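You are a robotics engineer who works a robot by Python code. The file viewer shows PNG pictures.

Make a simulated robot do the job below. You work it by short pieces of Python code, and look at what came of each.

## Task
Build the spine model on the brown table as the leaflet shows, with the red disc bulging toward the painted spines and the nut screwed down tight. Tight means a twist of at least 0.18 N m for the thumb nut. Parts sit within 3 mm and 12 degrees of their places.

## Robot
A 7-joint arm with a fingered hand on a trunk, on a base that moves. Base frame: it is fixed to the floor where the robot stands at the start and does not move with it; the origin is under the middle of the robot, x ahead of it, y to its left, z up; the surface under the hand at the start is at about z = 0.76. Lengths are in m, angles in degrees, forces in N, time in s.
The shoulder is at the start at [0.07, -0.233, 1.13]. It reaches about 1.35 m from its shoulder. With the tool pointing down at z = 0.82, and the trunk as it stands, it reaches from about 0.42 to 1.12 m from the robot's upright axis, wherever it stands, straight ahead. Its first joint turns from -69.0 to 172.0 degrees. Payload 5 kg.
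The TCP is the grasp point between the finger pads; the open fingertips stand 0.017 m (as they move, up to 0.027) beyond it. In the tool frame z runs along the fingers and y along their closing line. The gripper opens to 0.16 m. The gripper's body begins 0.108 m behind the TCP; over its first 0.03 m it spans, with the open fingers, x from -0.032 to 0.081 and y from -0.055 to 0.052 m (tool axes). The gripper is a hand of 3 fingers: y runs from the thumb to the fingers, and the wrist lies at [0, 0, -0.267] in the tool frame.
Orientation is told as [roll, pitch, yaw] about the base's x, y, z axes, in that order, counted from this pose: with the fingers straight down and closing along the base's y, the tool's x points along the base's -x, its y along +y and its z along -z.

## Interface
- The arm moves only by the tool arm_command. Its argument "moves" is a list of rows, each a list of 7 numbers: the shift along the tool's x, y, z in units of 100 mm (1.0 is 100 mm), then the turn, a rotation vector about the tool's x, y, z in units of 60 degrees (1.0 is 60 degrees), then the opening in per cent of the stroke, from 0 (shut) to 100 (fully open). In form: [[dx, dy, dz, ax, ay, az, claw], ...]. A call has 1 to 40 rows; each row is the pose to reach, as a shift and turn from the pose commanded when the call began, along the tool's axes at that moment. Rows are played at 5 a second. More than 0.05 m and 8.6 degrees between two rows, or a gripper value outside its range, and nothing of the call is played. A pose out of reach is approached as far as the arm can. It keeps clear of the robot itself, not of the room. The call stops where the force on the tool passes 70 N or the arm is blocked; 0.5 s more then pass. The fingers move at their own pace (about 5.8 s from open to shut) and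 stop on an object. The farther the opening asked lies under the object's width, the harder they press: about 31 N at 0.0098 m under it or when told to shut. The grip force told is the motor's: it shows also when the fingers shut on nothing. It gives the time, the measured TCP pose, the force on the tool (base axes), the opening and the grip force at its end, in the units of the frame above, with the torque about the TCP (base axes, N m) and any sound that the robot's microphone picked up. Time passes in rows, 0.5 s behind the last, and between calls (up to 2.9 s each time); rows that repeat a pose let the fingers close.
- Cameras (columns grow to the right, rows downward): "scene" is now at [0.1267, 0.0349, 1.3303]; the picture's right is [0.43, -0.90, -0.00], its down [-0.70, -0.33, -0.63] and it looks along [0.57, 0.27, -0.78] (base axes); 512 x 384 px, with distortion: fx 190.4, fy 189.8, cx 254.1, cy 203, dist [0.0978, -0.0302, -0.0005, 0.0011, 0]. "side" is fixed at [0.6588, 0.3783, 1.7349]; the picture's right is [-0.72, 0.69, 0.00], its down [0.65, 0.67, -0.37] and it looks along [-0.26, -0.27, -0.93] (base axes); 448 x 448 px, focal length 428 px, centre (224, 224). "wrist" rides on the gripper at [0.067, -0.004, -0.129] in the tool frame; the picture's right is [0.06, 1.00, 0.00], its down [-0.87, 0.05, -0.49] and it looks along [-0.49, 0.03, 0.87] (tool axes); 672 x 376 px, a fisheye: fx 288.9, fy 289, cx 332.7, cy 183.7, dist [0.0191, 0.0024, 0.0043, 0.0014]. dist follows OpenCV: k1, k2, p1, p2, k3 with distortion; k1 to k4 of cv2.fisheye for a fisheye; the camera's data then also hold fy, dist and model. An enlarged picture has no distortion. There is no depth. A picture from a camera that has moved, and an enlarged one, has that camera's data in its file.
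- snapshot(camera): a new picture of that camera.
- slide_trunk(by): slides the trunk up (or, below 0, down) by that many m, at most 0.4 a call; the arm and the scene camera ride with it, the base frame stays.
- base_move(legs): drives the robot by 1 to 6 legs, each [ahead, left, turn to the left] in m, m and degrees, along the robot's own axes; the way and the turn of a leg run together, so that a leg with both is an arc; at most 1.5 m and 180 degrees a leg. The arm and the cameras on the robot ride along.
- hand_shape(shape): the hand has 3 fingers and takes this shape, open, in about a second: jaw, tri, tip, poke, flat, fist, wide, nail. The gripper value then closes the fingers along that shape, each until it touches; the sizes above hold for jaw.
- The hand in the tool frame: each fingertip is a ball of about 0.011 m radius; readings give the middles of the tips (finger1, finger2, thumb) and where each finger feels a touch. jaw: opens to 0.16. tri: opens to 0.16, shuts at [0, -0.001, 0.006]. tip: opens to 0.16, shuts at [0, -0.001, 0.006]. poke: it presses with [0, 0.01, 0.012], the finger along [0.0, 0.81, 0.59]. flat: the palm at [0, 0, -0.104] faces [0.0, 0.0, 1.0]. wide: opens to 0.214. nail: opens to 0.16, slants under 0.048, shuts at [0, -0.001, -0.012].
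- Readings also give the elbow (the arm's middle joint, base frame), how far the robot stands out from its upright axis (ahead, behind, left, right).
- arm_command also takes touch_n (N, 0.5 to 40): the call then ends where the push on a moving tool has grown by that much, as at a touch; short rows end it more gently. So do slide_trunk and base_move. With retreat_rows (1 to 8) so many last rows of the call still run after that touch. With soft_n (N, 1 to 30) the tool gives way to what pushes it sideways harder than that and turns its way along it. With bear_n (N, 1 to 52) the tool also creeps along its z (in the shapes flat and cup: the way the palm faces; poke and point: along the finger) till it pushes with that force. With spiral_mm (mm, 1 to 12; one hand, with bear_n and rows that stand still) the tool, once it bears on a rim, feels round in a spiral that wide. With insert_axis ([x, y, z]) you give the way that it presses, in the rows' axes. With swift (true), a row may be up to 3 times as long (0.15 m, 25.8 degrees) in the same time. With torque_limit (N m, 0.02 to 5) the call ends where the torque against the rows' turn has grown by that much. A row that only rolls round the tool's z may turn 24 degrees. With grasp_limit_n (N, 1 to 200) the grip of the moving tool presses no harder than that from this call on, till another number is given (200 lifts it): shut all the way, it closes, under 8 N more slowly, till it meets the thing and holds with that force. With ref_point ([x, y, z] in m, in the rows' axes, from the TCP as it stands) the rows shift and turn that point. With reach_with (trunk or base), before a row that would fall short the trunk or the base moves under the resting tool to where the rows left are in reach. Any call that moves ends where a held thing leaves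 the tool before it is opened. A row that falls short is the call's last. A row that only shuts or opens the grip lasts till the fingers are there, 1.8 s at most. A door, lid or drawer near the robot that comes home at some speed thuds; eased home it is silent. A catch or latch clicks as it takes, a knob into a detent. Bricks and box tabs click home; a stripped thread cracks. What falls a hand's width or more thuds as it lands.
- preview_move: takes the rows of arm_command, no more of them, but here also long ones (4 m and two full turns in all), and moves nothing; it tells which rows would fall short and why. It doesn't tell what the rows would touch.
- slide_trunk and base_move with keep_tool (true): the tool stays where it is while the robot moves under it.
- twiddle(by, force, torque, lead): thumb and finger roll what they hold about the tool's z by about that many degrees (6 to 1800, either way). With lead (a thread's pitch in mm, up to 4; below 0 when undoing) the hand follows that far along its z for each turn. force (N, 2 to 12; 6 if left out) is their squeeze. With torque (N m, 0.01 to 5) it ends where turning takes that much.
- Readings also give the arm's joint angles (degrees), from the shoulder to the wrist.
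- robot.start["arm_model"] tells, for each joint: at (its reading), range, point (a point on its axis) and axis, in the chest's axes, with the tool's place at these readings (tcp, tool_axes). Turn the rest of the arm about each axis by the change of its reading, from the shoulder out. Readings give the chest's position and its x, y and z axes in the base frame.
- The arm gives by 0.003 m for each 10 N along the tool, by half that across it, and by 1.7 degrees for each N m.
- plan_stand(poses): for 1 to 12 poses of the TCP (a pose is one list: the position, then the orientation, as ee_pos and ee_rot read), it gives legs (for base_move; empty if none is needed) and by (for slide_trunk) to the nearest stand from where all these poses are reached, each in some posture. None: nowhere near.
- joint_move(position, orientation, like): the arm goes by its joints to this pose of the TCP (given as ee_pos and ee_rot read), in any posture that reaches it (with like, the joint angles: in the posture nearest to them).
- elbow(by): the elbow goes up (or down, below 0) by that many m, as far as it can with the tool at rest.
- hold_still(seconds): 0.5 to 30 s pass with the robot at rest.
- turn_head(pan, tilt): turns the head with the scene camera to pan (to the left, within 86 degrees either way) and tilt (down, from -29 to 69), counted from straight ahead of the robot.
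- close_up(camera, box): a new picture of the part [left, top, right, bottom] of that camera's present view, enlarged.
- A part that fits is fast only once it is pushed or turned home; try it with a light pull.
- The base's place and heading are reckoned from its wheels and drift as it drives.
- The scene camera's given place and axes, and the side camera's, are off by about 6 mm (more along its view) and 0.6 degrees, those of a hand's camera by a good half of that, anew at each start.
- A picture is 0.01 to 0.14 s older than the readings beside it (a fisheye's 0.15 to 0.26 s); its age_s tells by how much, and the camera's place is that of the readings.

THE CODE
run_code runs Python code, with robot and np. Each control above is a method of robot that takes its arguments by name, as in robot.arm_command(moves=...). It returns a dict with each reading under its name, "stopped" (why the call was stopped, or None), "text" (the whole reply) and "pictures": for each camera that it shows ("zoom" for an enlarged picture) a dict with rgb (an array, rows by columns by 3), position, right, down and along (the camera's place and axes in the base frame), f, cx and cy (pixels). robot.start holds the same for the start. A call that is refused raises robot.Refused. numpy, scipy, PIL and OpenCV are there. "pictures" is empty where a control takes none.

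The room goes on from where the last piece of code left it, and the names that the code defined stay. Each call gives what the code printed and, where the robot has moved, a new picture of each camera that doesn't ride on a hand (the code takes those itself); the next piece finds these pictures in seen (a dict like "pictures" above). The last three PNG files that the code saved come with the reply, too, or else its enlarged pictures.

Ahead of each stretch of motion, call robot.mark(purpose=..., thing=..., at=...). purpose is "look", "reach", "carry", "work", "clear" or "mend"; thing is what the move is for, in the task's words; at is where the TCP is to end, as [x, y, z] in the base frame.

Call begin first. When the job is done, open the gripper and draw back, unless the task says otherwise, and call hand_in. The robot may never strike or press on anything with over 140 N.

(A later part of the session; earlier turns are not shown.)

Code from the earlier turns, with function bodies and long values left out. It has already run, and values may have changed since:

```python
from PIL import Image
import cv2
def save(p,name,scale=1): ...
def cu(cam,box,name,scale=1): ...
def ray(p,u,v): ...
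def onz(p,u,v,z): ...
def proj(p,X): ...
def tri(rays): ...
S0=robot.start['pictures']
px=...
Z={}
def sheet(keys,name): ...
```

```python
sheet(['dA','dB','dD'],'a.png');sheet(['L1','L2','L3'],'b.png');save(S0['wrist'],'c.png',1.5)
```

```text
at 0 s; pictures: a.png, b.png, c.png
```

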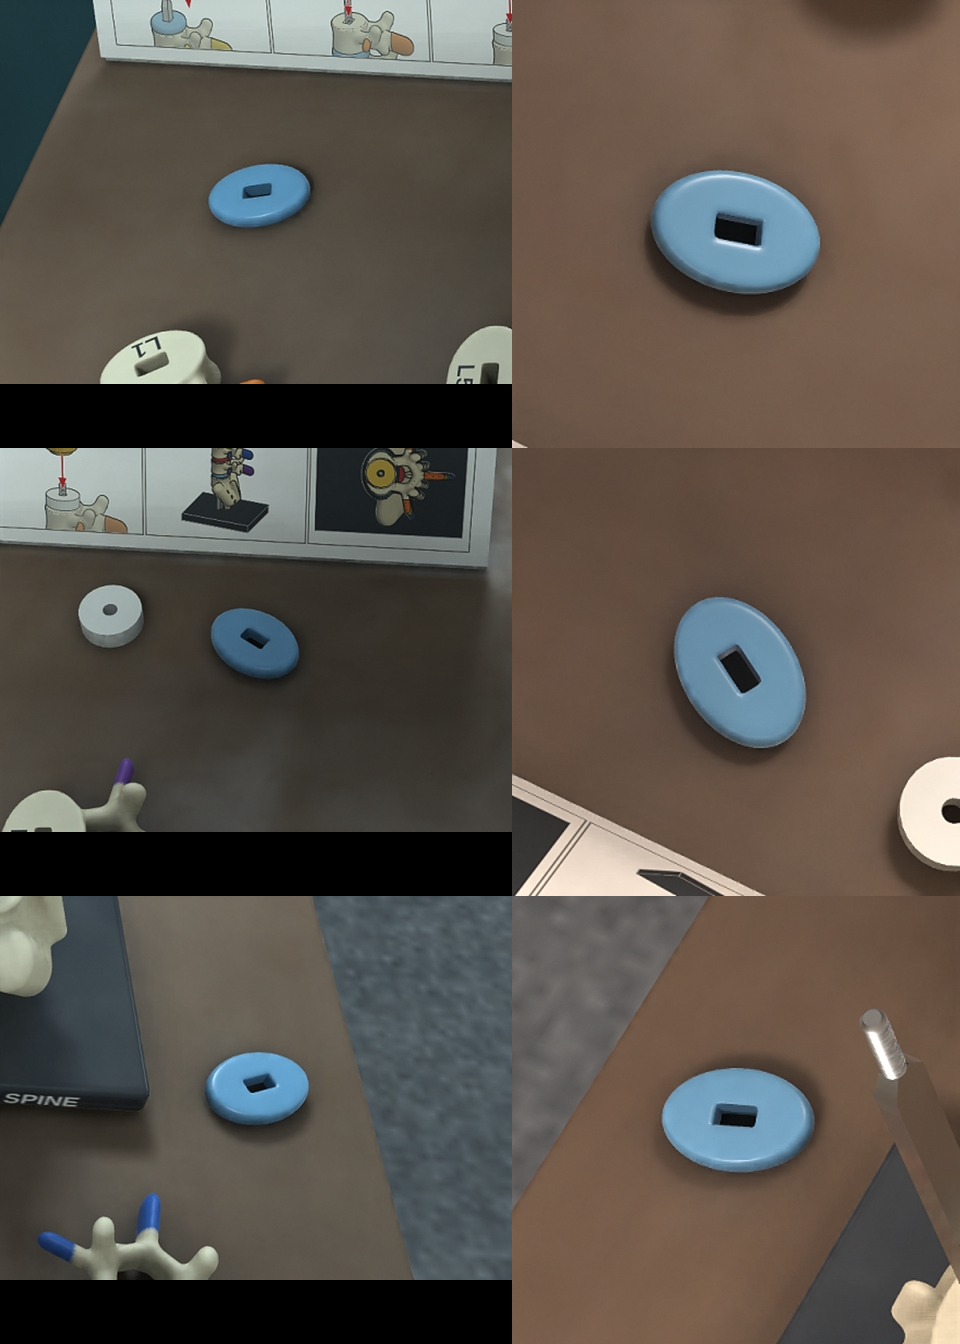

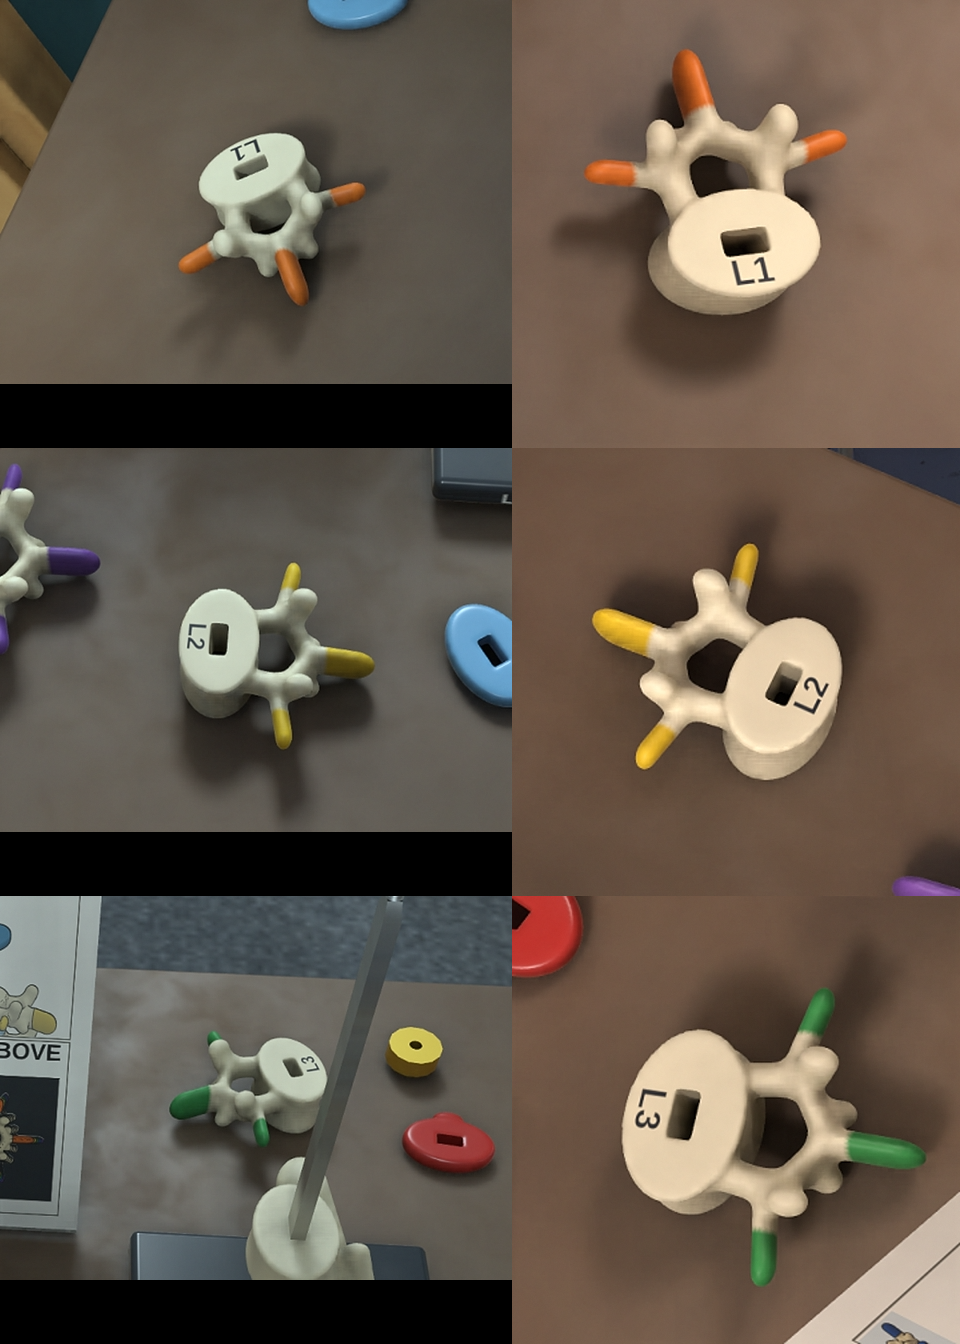

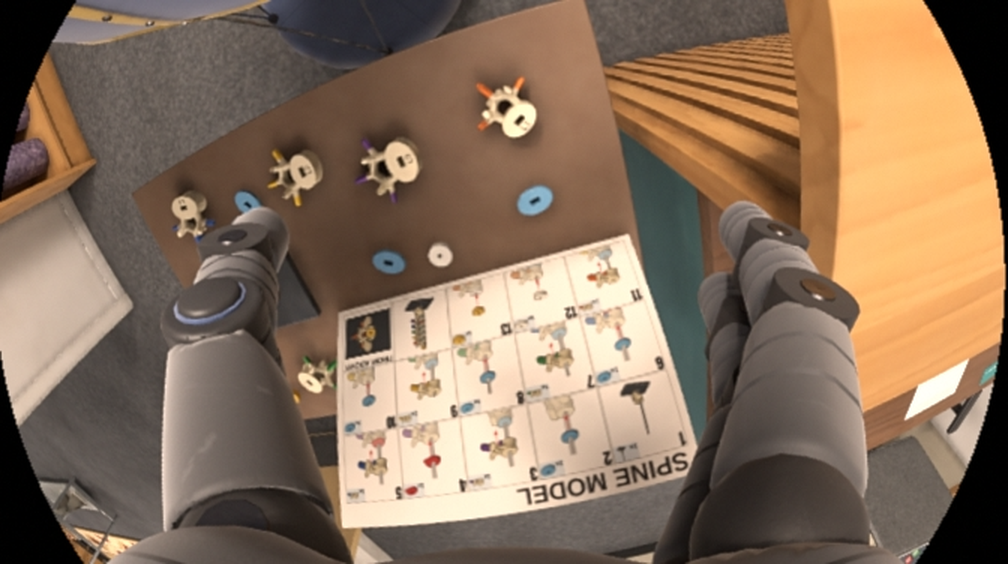

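```python
np.set_printoptions(precision=4,suppress=True,linewidth=160)
H={'dA':((257.3,190.5),(226.5,230.5)),'dB':((255,190),(227,221)),'dD':((259,186.5),(222.5,219.5)),'L1':((251,167),(233.5,241.5)),'L2':((218.5,191),(271.5,236.5)),'L3':((293,172),(172,219)),'L5':((216,179),(278.5,238)),'dC':((261.5,195),(226.5,221.5)),'L4':((260,207.5),(259,185.5)),'nut':((260.5,188.5),(219.5,220)),'wash':((260.7,193),(226,226.5)),'red':((264.5,196),(226.5,219.5)),'tip':((276,134),(200.5,162))}
P0={}
for k,(a,b) in H.items():
    X,e=tri([ray(Z[k][0],*a),ray(Z[k][1],*b)]);P0[k]=X;print(k,X,np.round(e,4))
W0={}
def fproj(p,X):
    X=np.asarray(X,float)-np.array(p['position'])
    R=np.array([p['right'],p['down'],p['along']]); c=X@np.linalg.inv(R)
    r=np.hypot(c[...,0],c[...,1]);th=np.arctan2(r,c[...,2]);k=p['dist']
    td=th*(1+k[0]*th**2+k[1]*th**4+k[2]*th**6+k[3]*th**8)
    return np.stack([p['cx']+p['f']*td*c[...,0]/r,p['cy']+p['fy']*td*c[...,1]/r],-1)
for k in P0: print(k,fproj(S0['wrist'],P0[k])*1.5)
p=cu('side',[110,280,390,448],'a.png',2.5);Lside=p
p=cu('scene',[140,100,290,212],'b.png',2);Lsc=p
print(Lside['rgb'].shape)
```

```text
dA [0.3991 0.4374 0.7614] [0.0025 0.0025]
dB [0.4948 0.2521 0.7649] [0.0001 0.0001]
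dD [ 0.5557 -0.0684  0.7706] [0.0034 0.0034]
L1 [0.2991 0.4091 0.78  ] [0.0035 0.0035]
L2 [0.3662 0.1525 0.7858] [0.0006 0.0006]
L3 [0.716  0.1037 0.7829] [0.003 0.003]
L5 [0.353  0.2776 0.7824] [0.002 0.002]
dC [0.4155 0.0547 0.7708] [0.0011 0.0011]
L4 [ 0.4142 -0.0453  0.7895] [0.002 0.002]
nut [0.7726 0.0508 0.7722] [0.0039 0.0039]
wash [0.48   0.3219 0.7653] [0.0008 0.0008]
red [0.7166 0.0184 0.7677] [0.0034 0.0034]
tip [0.5488 0.0652 1.0493] [0.0039 0.0039]
dA [538.2214 201.1021]
dB [391.5357 263.0023]
dD [202.4627 289.2263]
L1 [522.6626 121.2154]
L2 [304.979  172.9792]
L3 [312.4667 383.5251]
L5 [404.7828 162.5409]
dC [249.1655 205.6954]
L4 [184.979  209.7679]
nut [293.6628 399.181 ]
wash [443.3949 255.8554]
red [270.7785 371.9979]
tip [169.5327 433.8167]
(448, 448, 3)
at 0 s; pictures: a.png, b.png
```

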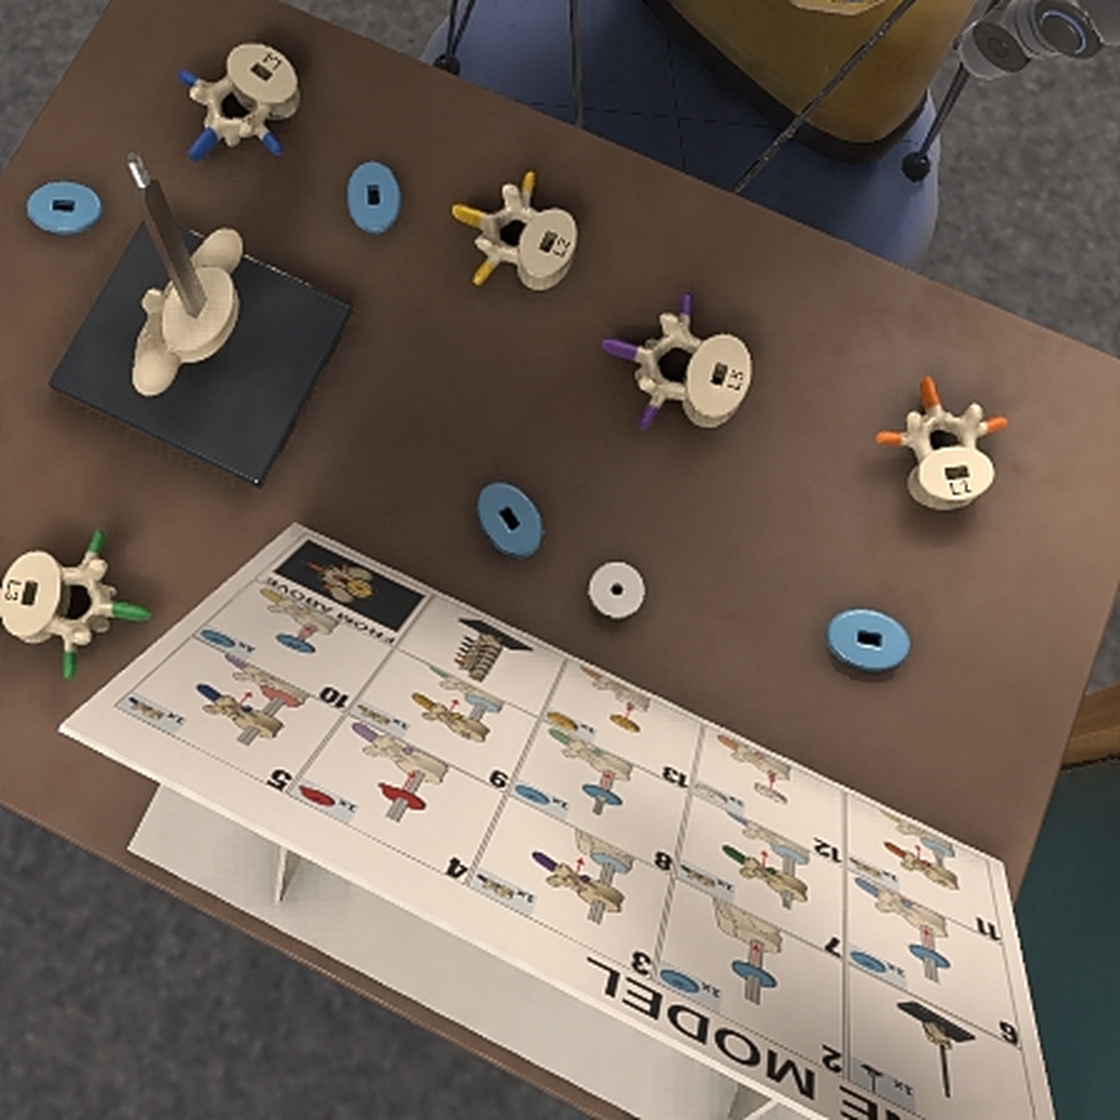

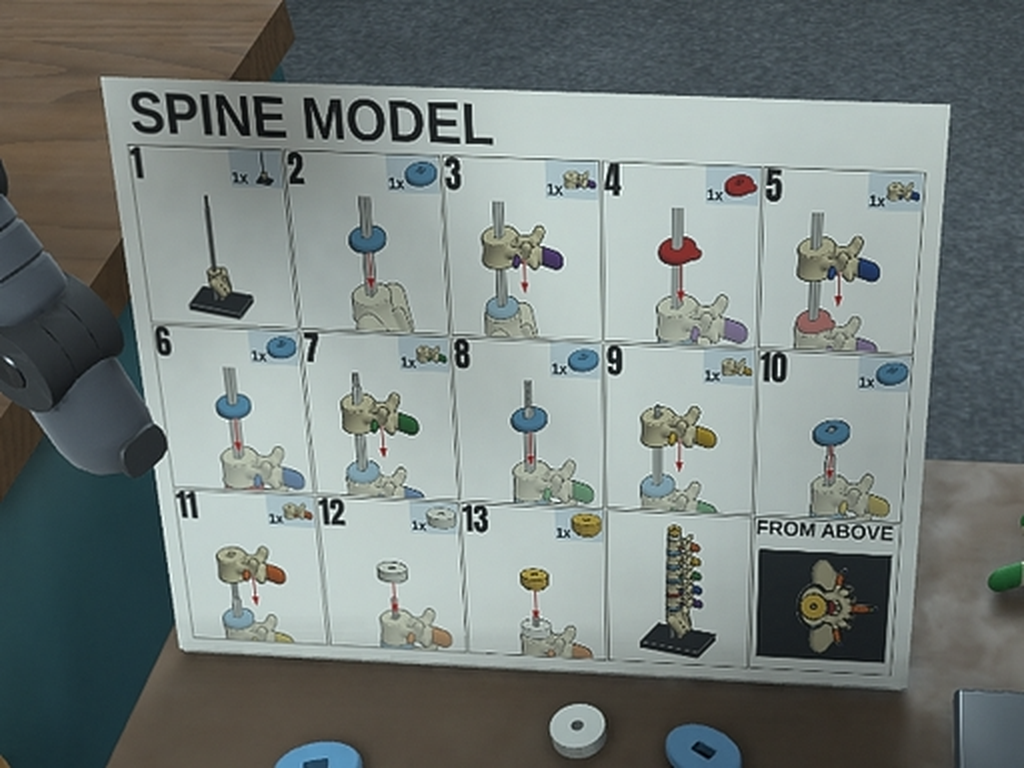

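```python
def wz(X,half=42,pw=None):
    pw=pw or robot.snapshot(camera='wrist')['pictures']['wrist']
    u,v=fproj(pw,X); h=half*376/672
    u=min(max(u,half),672-half); v=min(max(v,h),376-h)
    return robot.close_up(camera='wrist',box=[float(u-half),float(v-h),float(u+half),float(v+h)])['pictures']['zoom']
for k in ['dA','dB','L1','L2','L3','L5','dC','L4']:
    W0[k]=wz(P0[k],56,S0['wrist'])
print({a:b for a,b in W0['L4'].items() if a!='rgb'},W0['L4']['rgb'].shape)
ks=list(W0)
Image.fromarray(np.vstack([np.hstack([W0[ks[i]]['rgb'],W0[ks[i+1]]['rgb']]) for i in (0,2)])).save('a.png')
Image.fromarray(np.vstack([np.hstack([W0[ks[i]]['rgb'],W0[ks[i+1]]['rgb']]) for i in (4,6)])).save('b.png')
p=cu('scene',[0,40,190,182],'c.png',2.5)
```

```text
{'position': array([0.2237, 0.3779, 1.2648]), 'right': array([-0.063 ,  0.9981,  0.0004]), 'down': array([0.8694, 0.0547, 0.4911]), 'along': array([ 0.4901,  0.0313, -0.8711]), 'f': 936.5, 'cx': 1218.3, 'cy': 530.7, 'age_s': 0.175} (672, 672, 3)
at 0 s; pictures: a.png, b.png, c.png
```

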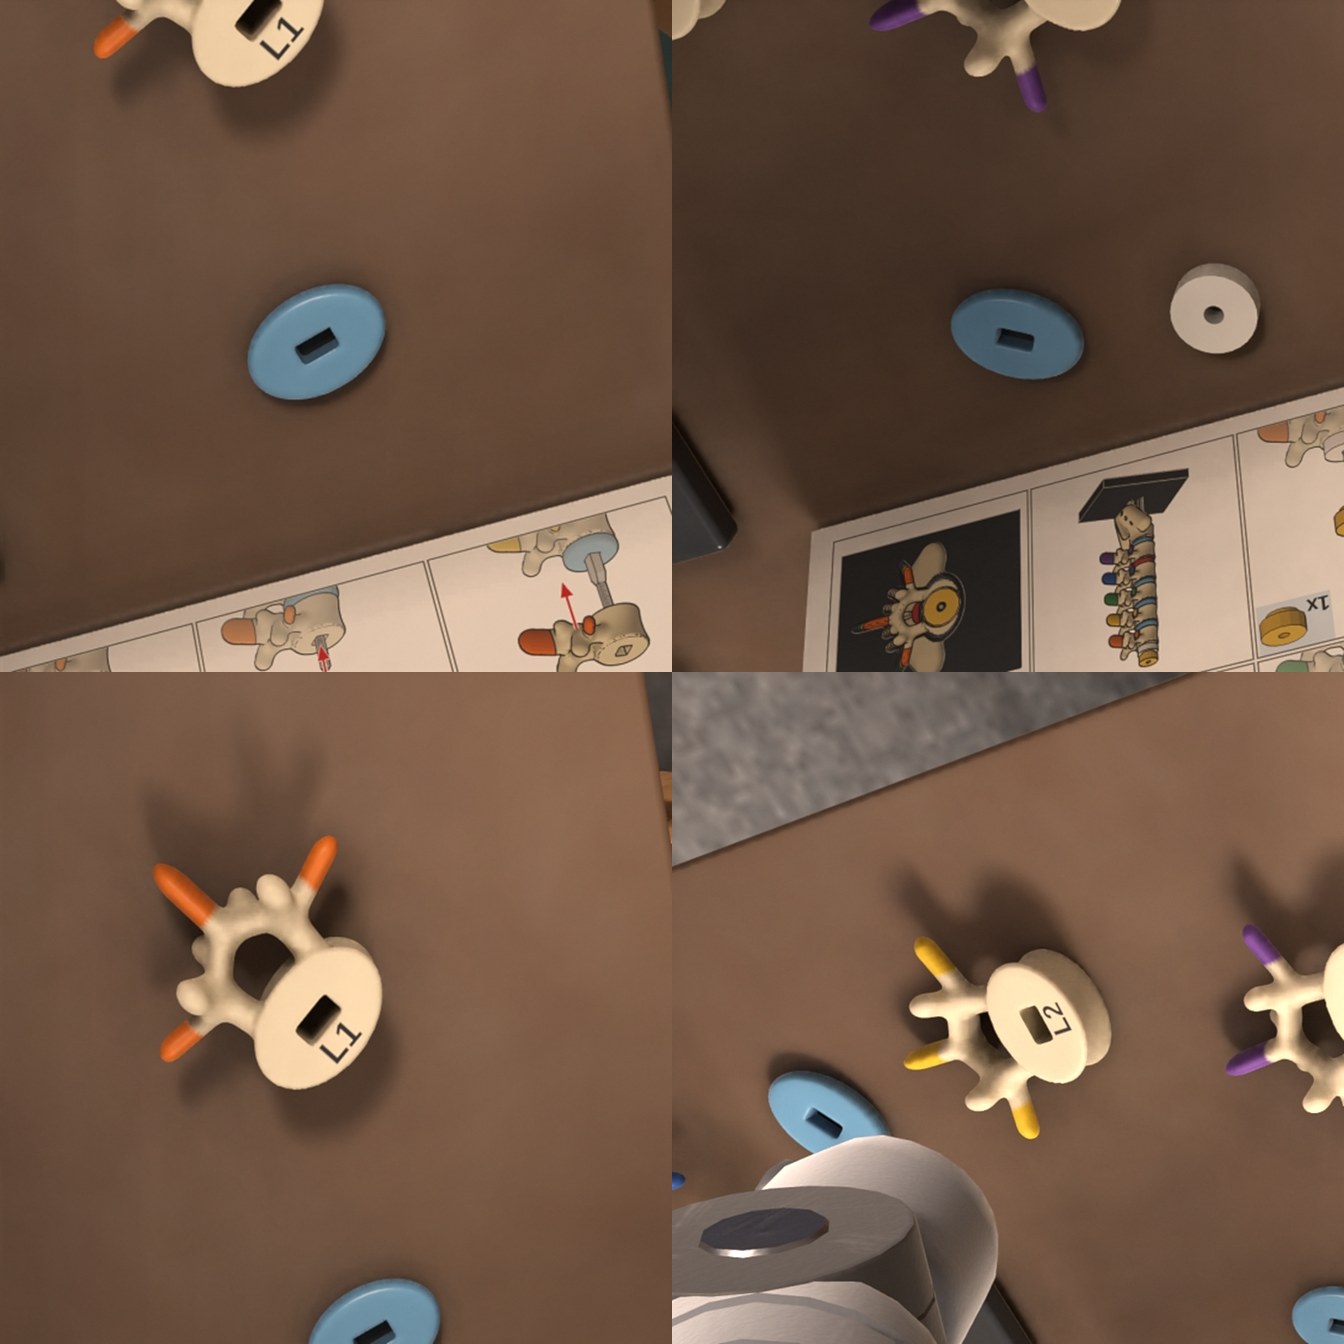

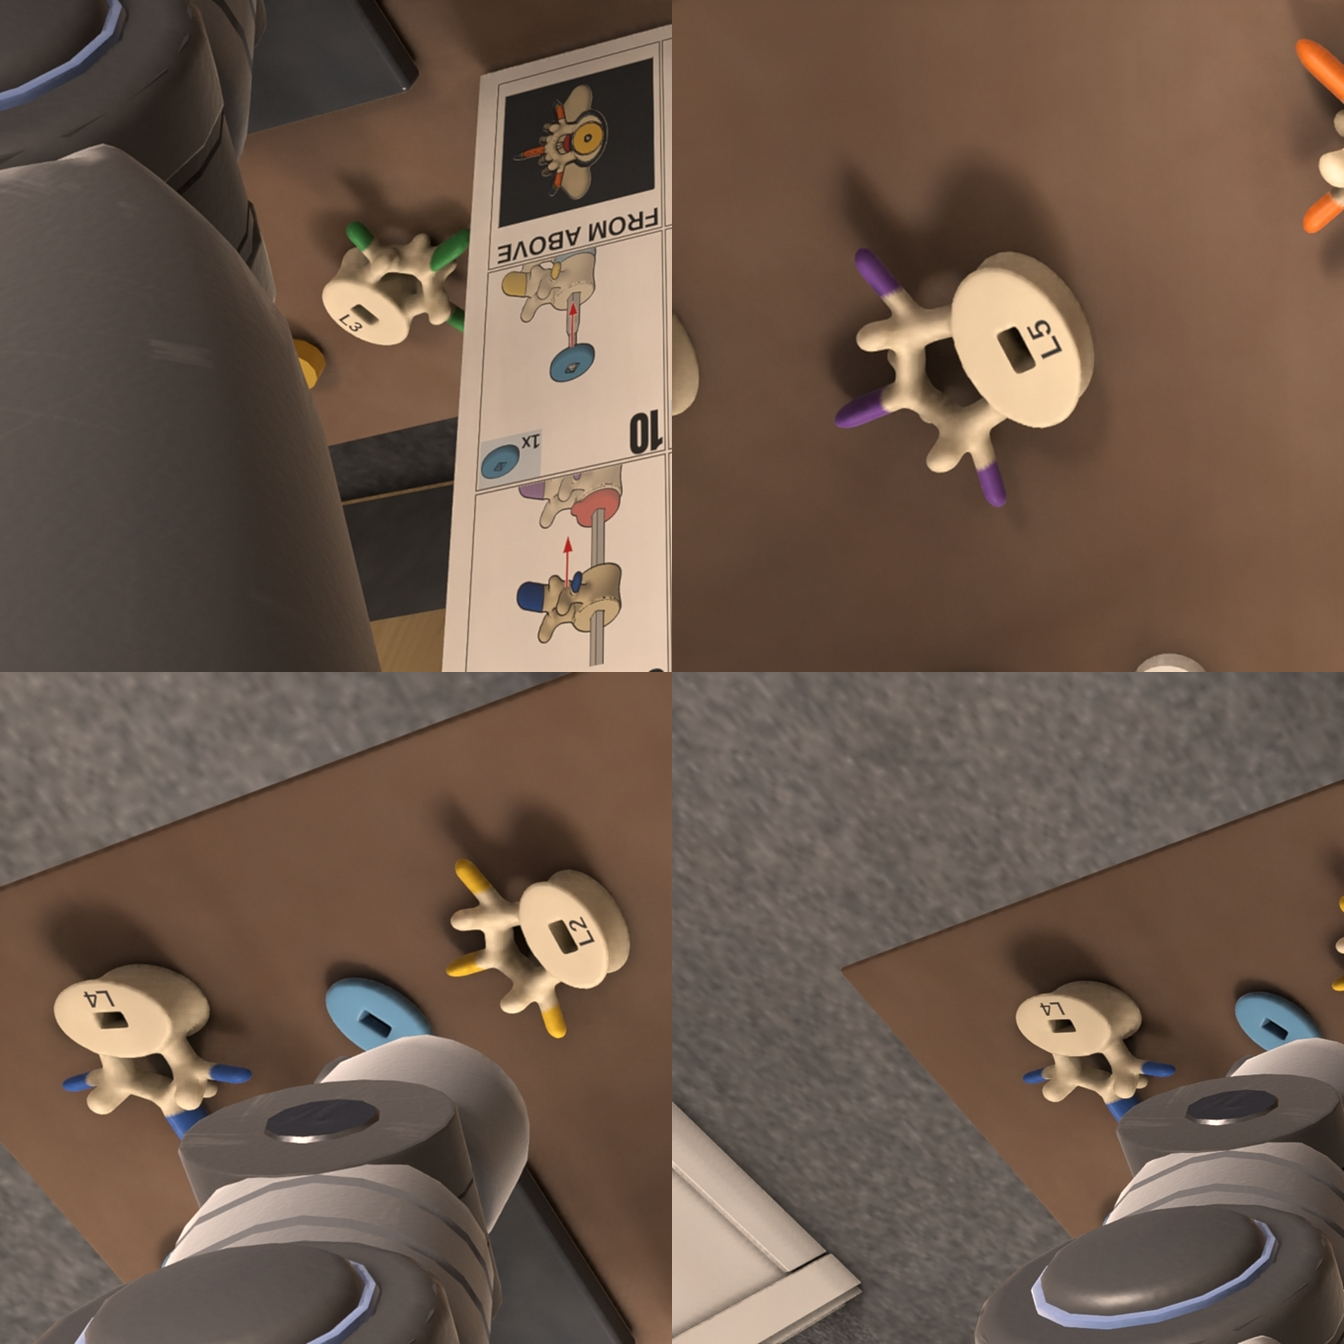

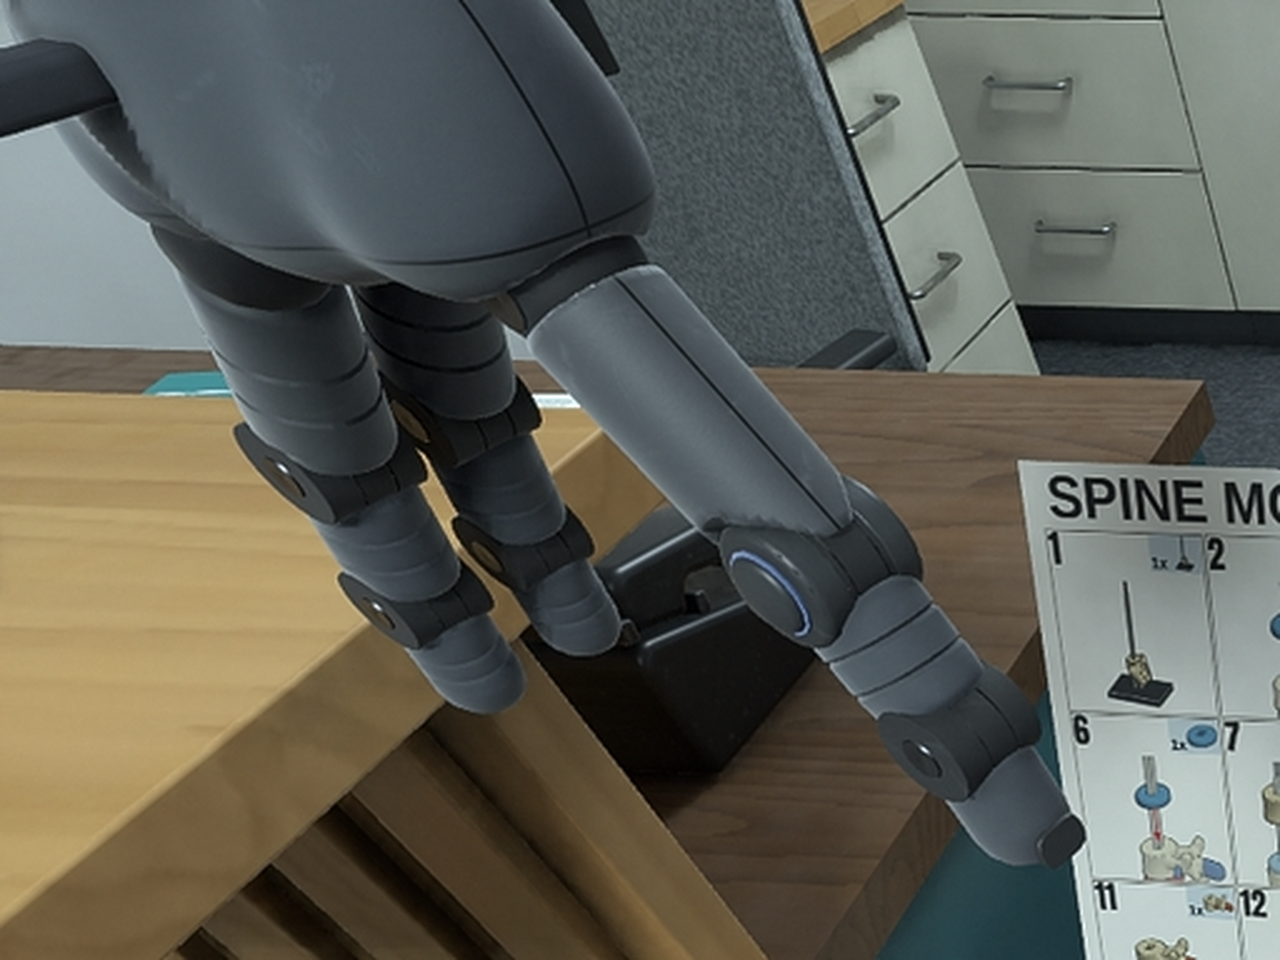

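```python
from scipy.spatial.transform import Rotation as Rot
from scipy.optimize import least_squares
R0=np.diag([-1.,1,-1])
def Rof(rpy): return Rot.from_euler('xyz',rpy,degrees=True).as_matrix()@R0
def rpyof(R): return Rot.from_matrix(R@R0.T).as_euler('xyz',degrees=True)
def camR(p):
    M=np.array([p['right'],p['down'],p['along']]).T
    U,_,V=np.linalg.svd(M);return U@V
CAL={'scene':np.zeros(6),'side':np.zeros(6),'wrist':np.zeros(6)}
def corr(p,cam,c=None):
    c=CAL[cam] if c is None else c
    R=camR(p); q=dict(p); q['position']=np.array(p['position'])+R@c[:3]
    R2=R@Rot.from_rotvec(c[3:]).as_matrix(); q['right'],q['down'],q['along']=R2.T
    return q
OBS=[]
def addobs(k,cam,p,uv,w=1.0): OBS.append((k,cam,{a:b for a,b in p.items() if a!='rgb'},np.array(uv,float),w))
for k,(a,b) in H.items():
    addobs(k,'scene',Z[k][0],a);addobs(k,'side',Z[k][1],b)
for k,pk,uv in [('dA','dA',(317,346)),('dB','dB',(344,340)),('wash','dB',(542,315)),('L1','L1',(318.5,347.5)),('L2','L2',(363.5,353)),('L3','L3',(366,314.5)),('L5','L5',(343.5,350)),('dC','dC',(375,351)),('L4','dC',(111,347.5))]:
    addobs(k,'wrist',W0[pk],uv)
P=dict(P0)
def BA(verbose=True,extra=None):
    keys=sorted({o[0] for o in OBS}); cams=list(CAL)
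    x0=np.concatenate([CAL[c] for c in cams]+[P[k] for k in keys])
    def un(x): return {c:x[6*i:6*i+6] for i,c in enumerate(cams)},{k:x[18+3*i:21+3*i] for i,k in enumerate(keys)}
    def res(x):
        C,Q=un(x); r=[]
        for k,cam,p,uv,w in OBS:
            q=corr(p,cam,C[cam]); o,d=ray(q,*uv); e=np.cross(Q[k]-o,d); r+=list(e/0.0003*w)
        for c in cams:
            s=0.55 if c=='wrist' else 1
            r+=list(C[c][:3]/(np.array([.0035,.0035,.006])*s))+list(C[c][3:]/(np.radians(.4)*s))
        zs=np.array([Q[k][2] for k in ['dA','dB','dC','dD']]); r+=list((zs-zs.mean())/0.0003)
        if extra: r+=list(extra(C,Q))
        return np.array(r)
    s=least_squares(res,x0,x_scale=0.001); C,Q=un(s.x); CAL.update(C);P.update(Q)
    cov=np.linalg.inv(s.jac.T@s.jac); sd=np.sqrt(np.diag(cov)); sC,sQ=un(sd)
    if verbose:
        for c in cams: print(c,C[c][:3]*1000,np.degrees(C[c][3:]),'sd',(sC[c][:3]*1000).round(1),np.degrees(sC[c][3:]).round(2))
        for k in keys: print(k,Q[k],(sQ[k]*1000).round(1))
        rr=np.linalg.norm(s.fun[:3*len(OBS)].reshape(-1,3),axis=1)*0.3; print('res mm',rr.round(2))
BA()
def rect(p,X,half=0.06,res=0.0002,ax=None):
    n=int(round(2*half/res)); g=(np.arange(n)-n/2+0.5)*res
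    ex,ey=ax if ax is not None else (np.array([1.,0,0]),np.array([0,1.,0]))
    G=X+g[None,:,None]*ex-g[:,None,None]*ey
    uv=(fproj(p,G) if p.get('model')=='fisheye' else proj(p,G)).astype(np.float32)
    return cv2.remap(p['rgb'],uv[...,0]-0.5,uv[...,1]-0.5,cv2.INTER_CUBIC)
def grid(im,step=50):
    im=im.copy();h,w=im.shape[:2]
    for y in range((h//2)%step,h,step):
        for x in range((w//2)%step,w,step): cv2.drawMarker(im,(x,y),(0,255,0),0,4,1)
    cv2.drawMarker(im,(w//2,h//2),(255,0,255),0,10,1)
    return im
ims=[grid(rect(corr(Z[k][1],'side'),P[k],0.06)) for k in ['L5','L4','L3','L2']]
Image.fromarray(np.vstack([np.hstack(ims[:2]),np.hstack(ims[2:])])).save('a.png')
ims=[grid(rect(corr(Z[k][1],'side'),P[k],0.03,0.00015),67) for k in ['dA','dB','dC','dD','red','nut','wash','L1','tip']]
Image.fromarray(np.vstack([np.hstack(ims[i:i+3]) for i in (0,3,6)])).save('b.png')
```

```text
scene [  3.7782  -3.5414 -12.5143] [-0.0919 -0.1183  0.3276] sd [2.3 2.4 2.9] [0.2  0.15 0.14]
side [-0.788   0.3712 10.369 ] [ 0.1504 -0.0453 -0.3029] sd [2.6 2.7 4.5] [0.16 0.17 0.16]
wrist [ 1.426  -0.6561  1.0767] [-0.223  -0.208  -0.0453] sd [1.7 1.7 2.6] [0.16 0.14 0.15]
L1 [0.2985 0.405  0.7885] [2.4 2.  4.9]
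L2 [0.366  0.1499 0.7881] [2.6 2.3 4.9]
L3 [0.7134 0.1017 0.789 ] [4.4 2.9 5.1]
L4 [ 0.4142 -0.0495  0.7878] [2.9 3.5 5. ]
L5 [0.3526 0.2747 0.7881] [2.5 1.9 4.9]
dA [0.3978 0.4327 0.7714] [2.7 2.2 5.1]
dB [0.4938 0.2495 0.7714] [3.1 2.1 5.1]
dC [0.4152 0.0517 0.7713] [2.8 2.9 5.1]
dD [ 0.5554 -0.0717  0.7714] [3.6 3.8 5.1]
nut [0.7694 0.0489 0.7779] [4.9 3.3 5.3]
red [0.7143 0.0163 0.7723] [4.5 3.4 5.2]
tip [0.5499 0.0634 1.0542] [2.9 2.6 3. ]
wash [0.4786 0.3187 0.7734] [3.  2.  5.1]
res mm [0.13 0.04 0.07 0.25 0.23 0.23 0.11 0.13 0.08 0.23 0.2  0.15 0.12 0.31 0.18 0.3  0.13 0.07 0.08 0.08 0.06 0.13 0.21 0.21 0.01 0.01 0.14 0.3  0.18 0.03 0.24
 0.24 0.29 0.28 0.18]
at 0 s; pictures: a.png, b.png
```

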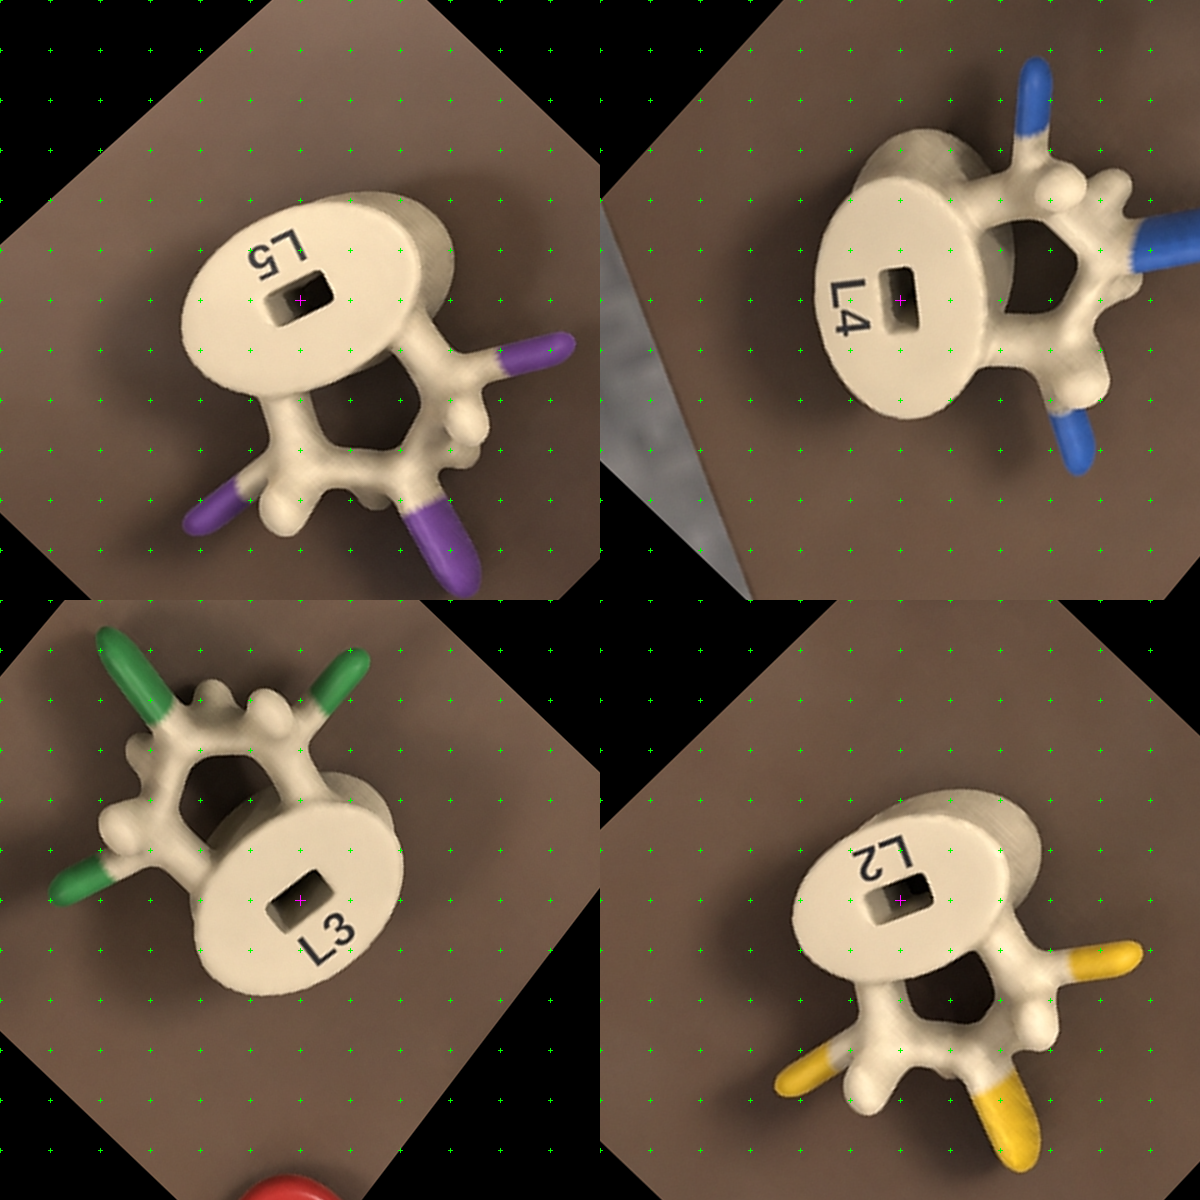

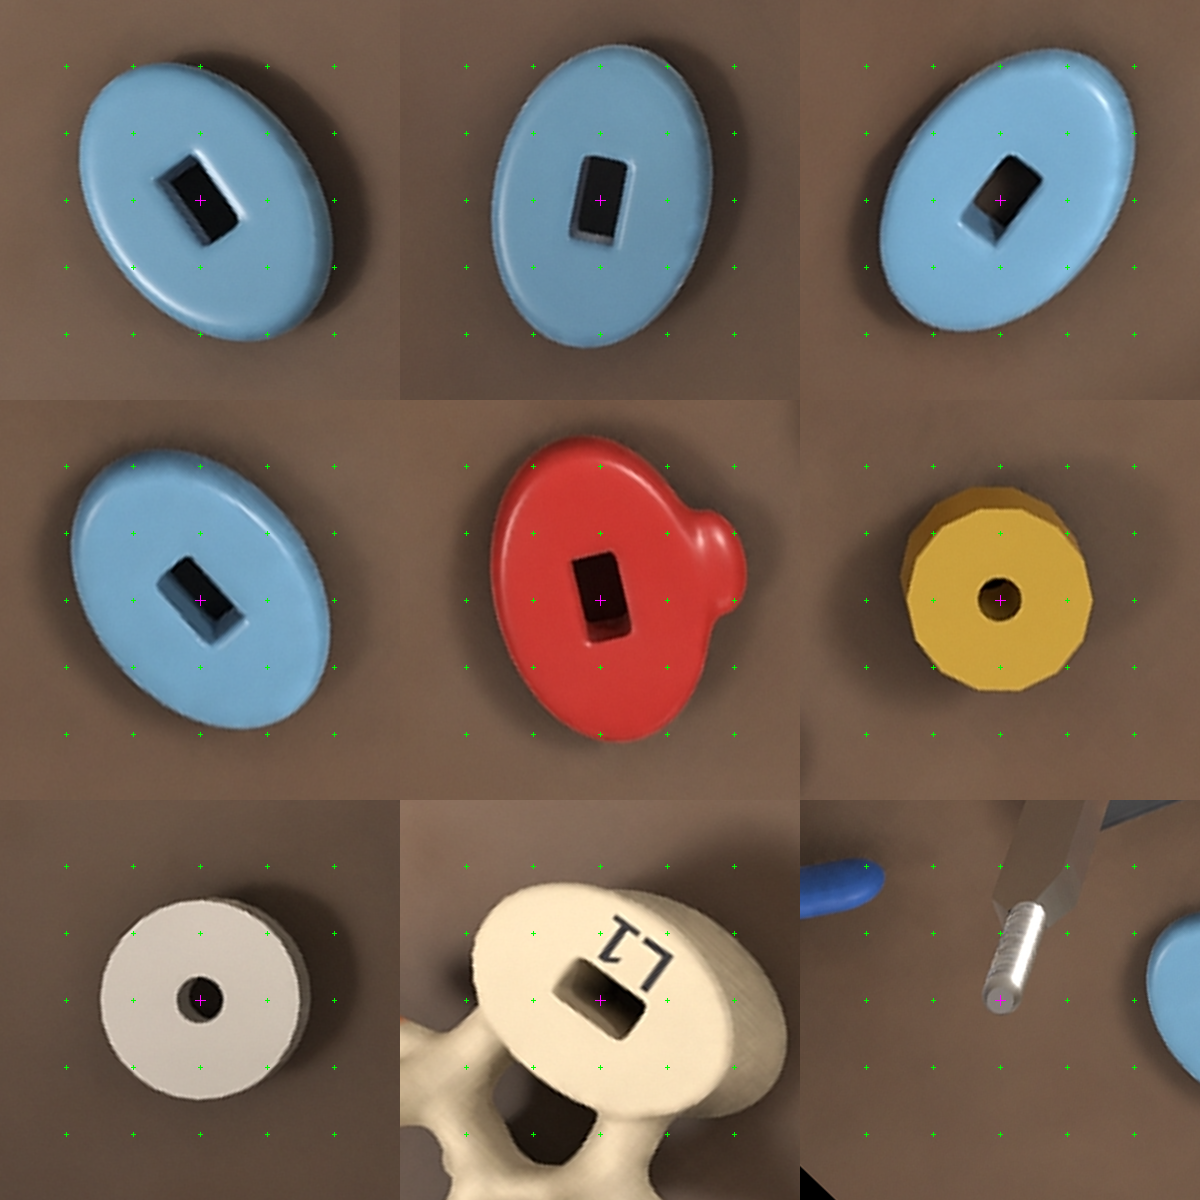

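```python
def T2(pa,a,pb,b): return tri([ray(corr(pa,'scene'),*a),ray(corr(pb,'side'),*b)])
print('leaf TR',T2(Lsc,(950/2,104/2),Lside,(61/2.5,728/2.5)))
print('leaf BR',T2(Lsc,(906/2,688/2),Lside,(295/2.5,523/2.5)))
print('leaf BL',T2(Lsc,(178/2,649/2),Lside,(1003/2.5,862/2.5)))
LTR=T2(Lsc,(950/2,104/2),Lside,(61/2.5,728/2.5))[0];LBR=T2(Lsc,(906/2,688/2),Lside,(295/2.5,523/2.5))[0];LBL=T2(Lsc,(178/2,649/2),Lside,(1003/2.5,862/2.5))[0]
print('TL',onz(corr(Lsc,'scene'),101/2,77/2,LTR[2]))
print('sac',T2(Z['sac'][0],(258,158),Z['sac'][1],(228,209)))
# plate corners
st_sc=robot.close_up(camera='scene',box=[265,185,337,239])['pictures']['zoom'];st_si=robot.close_up(camera='side',box=[117,210,203,296])['pictures']['zoom']
save(st_sc,'a.png',2);save(st_si,'b.png',2)
p=cu('scene',[0,80,200,330],'c.png',2);Csc=p
```

```text
leaf TR (array([0.7228, 0.2206, 1.0264]), [7.65764896352749e-05, 7.657648963539228e-05])
leaf BR (array([0.5821, 0.1676, 0.7684]), [0.00011240164767362603, 0.00011240164767361676])
leaf BL (array([0.4326, 0.5573, 0.7691]), [0.0005296667802607931, 0.0005296667802607838])
TL [0.5739 0.6127 1.0264]
sac (array([0.5499, 0.0641, 0.8569]), [0.0003798339512042448, 0.0003798339512041871])
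at 0 s; pictures: a.png, b.png, c.png
```

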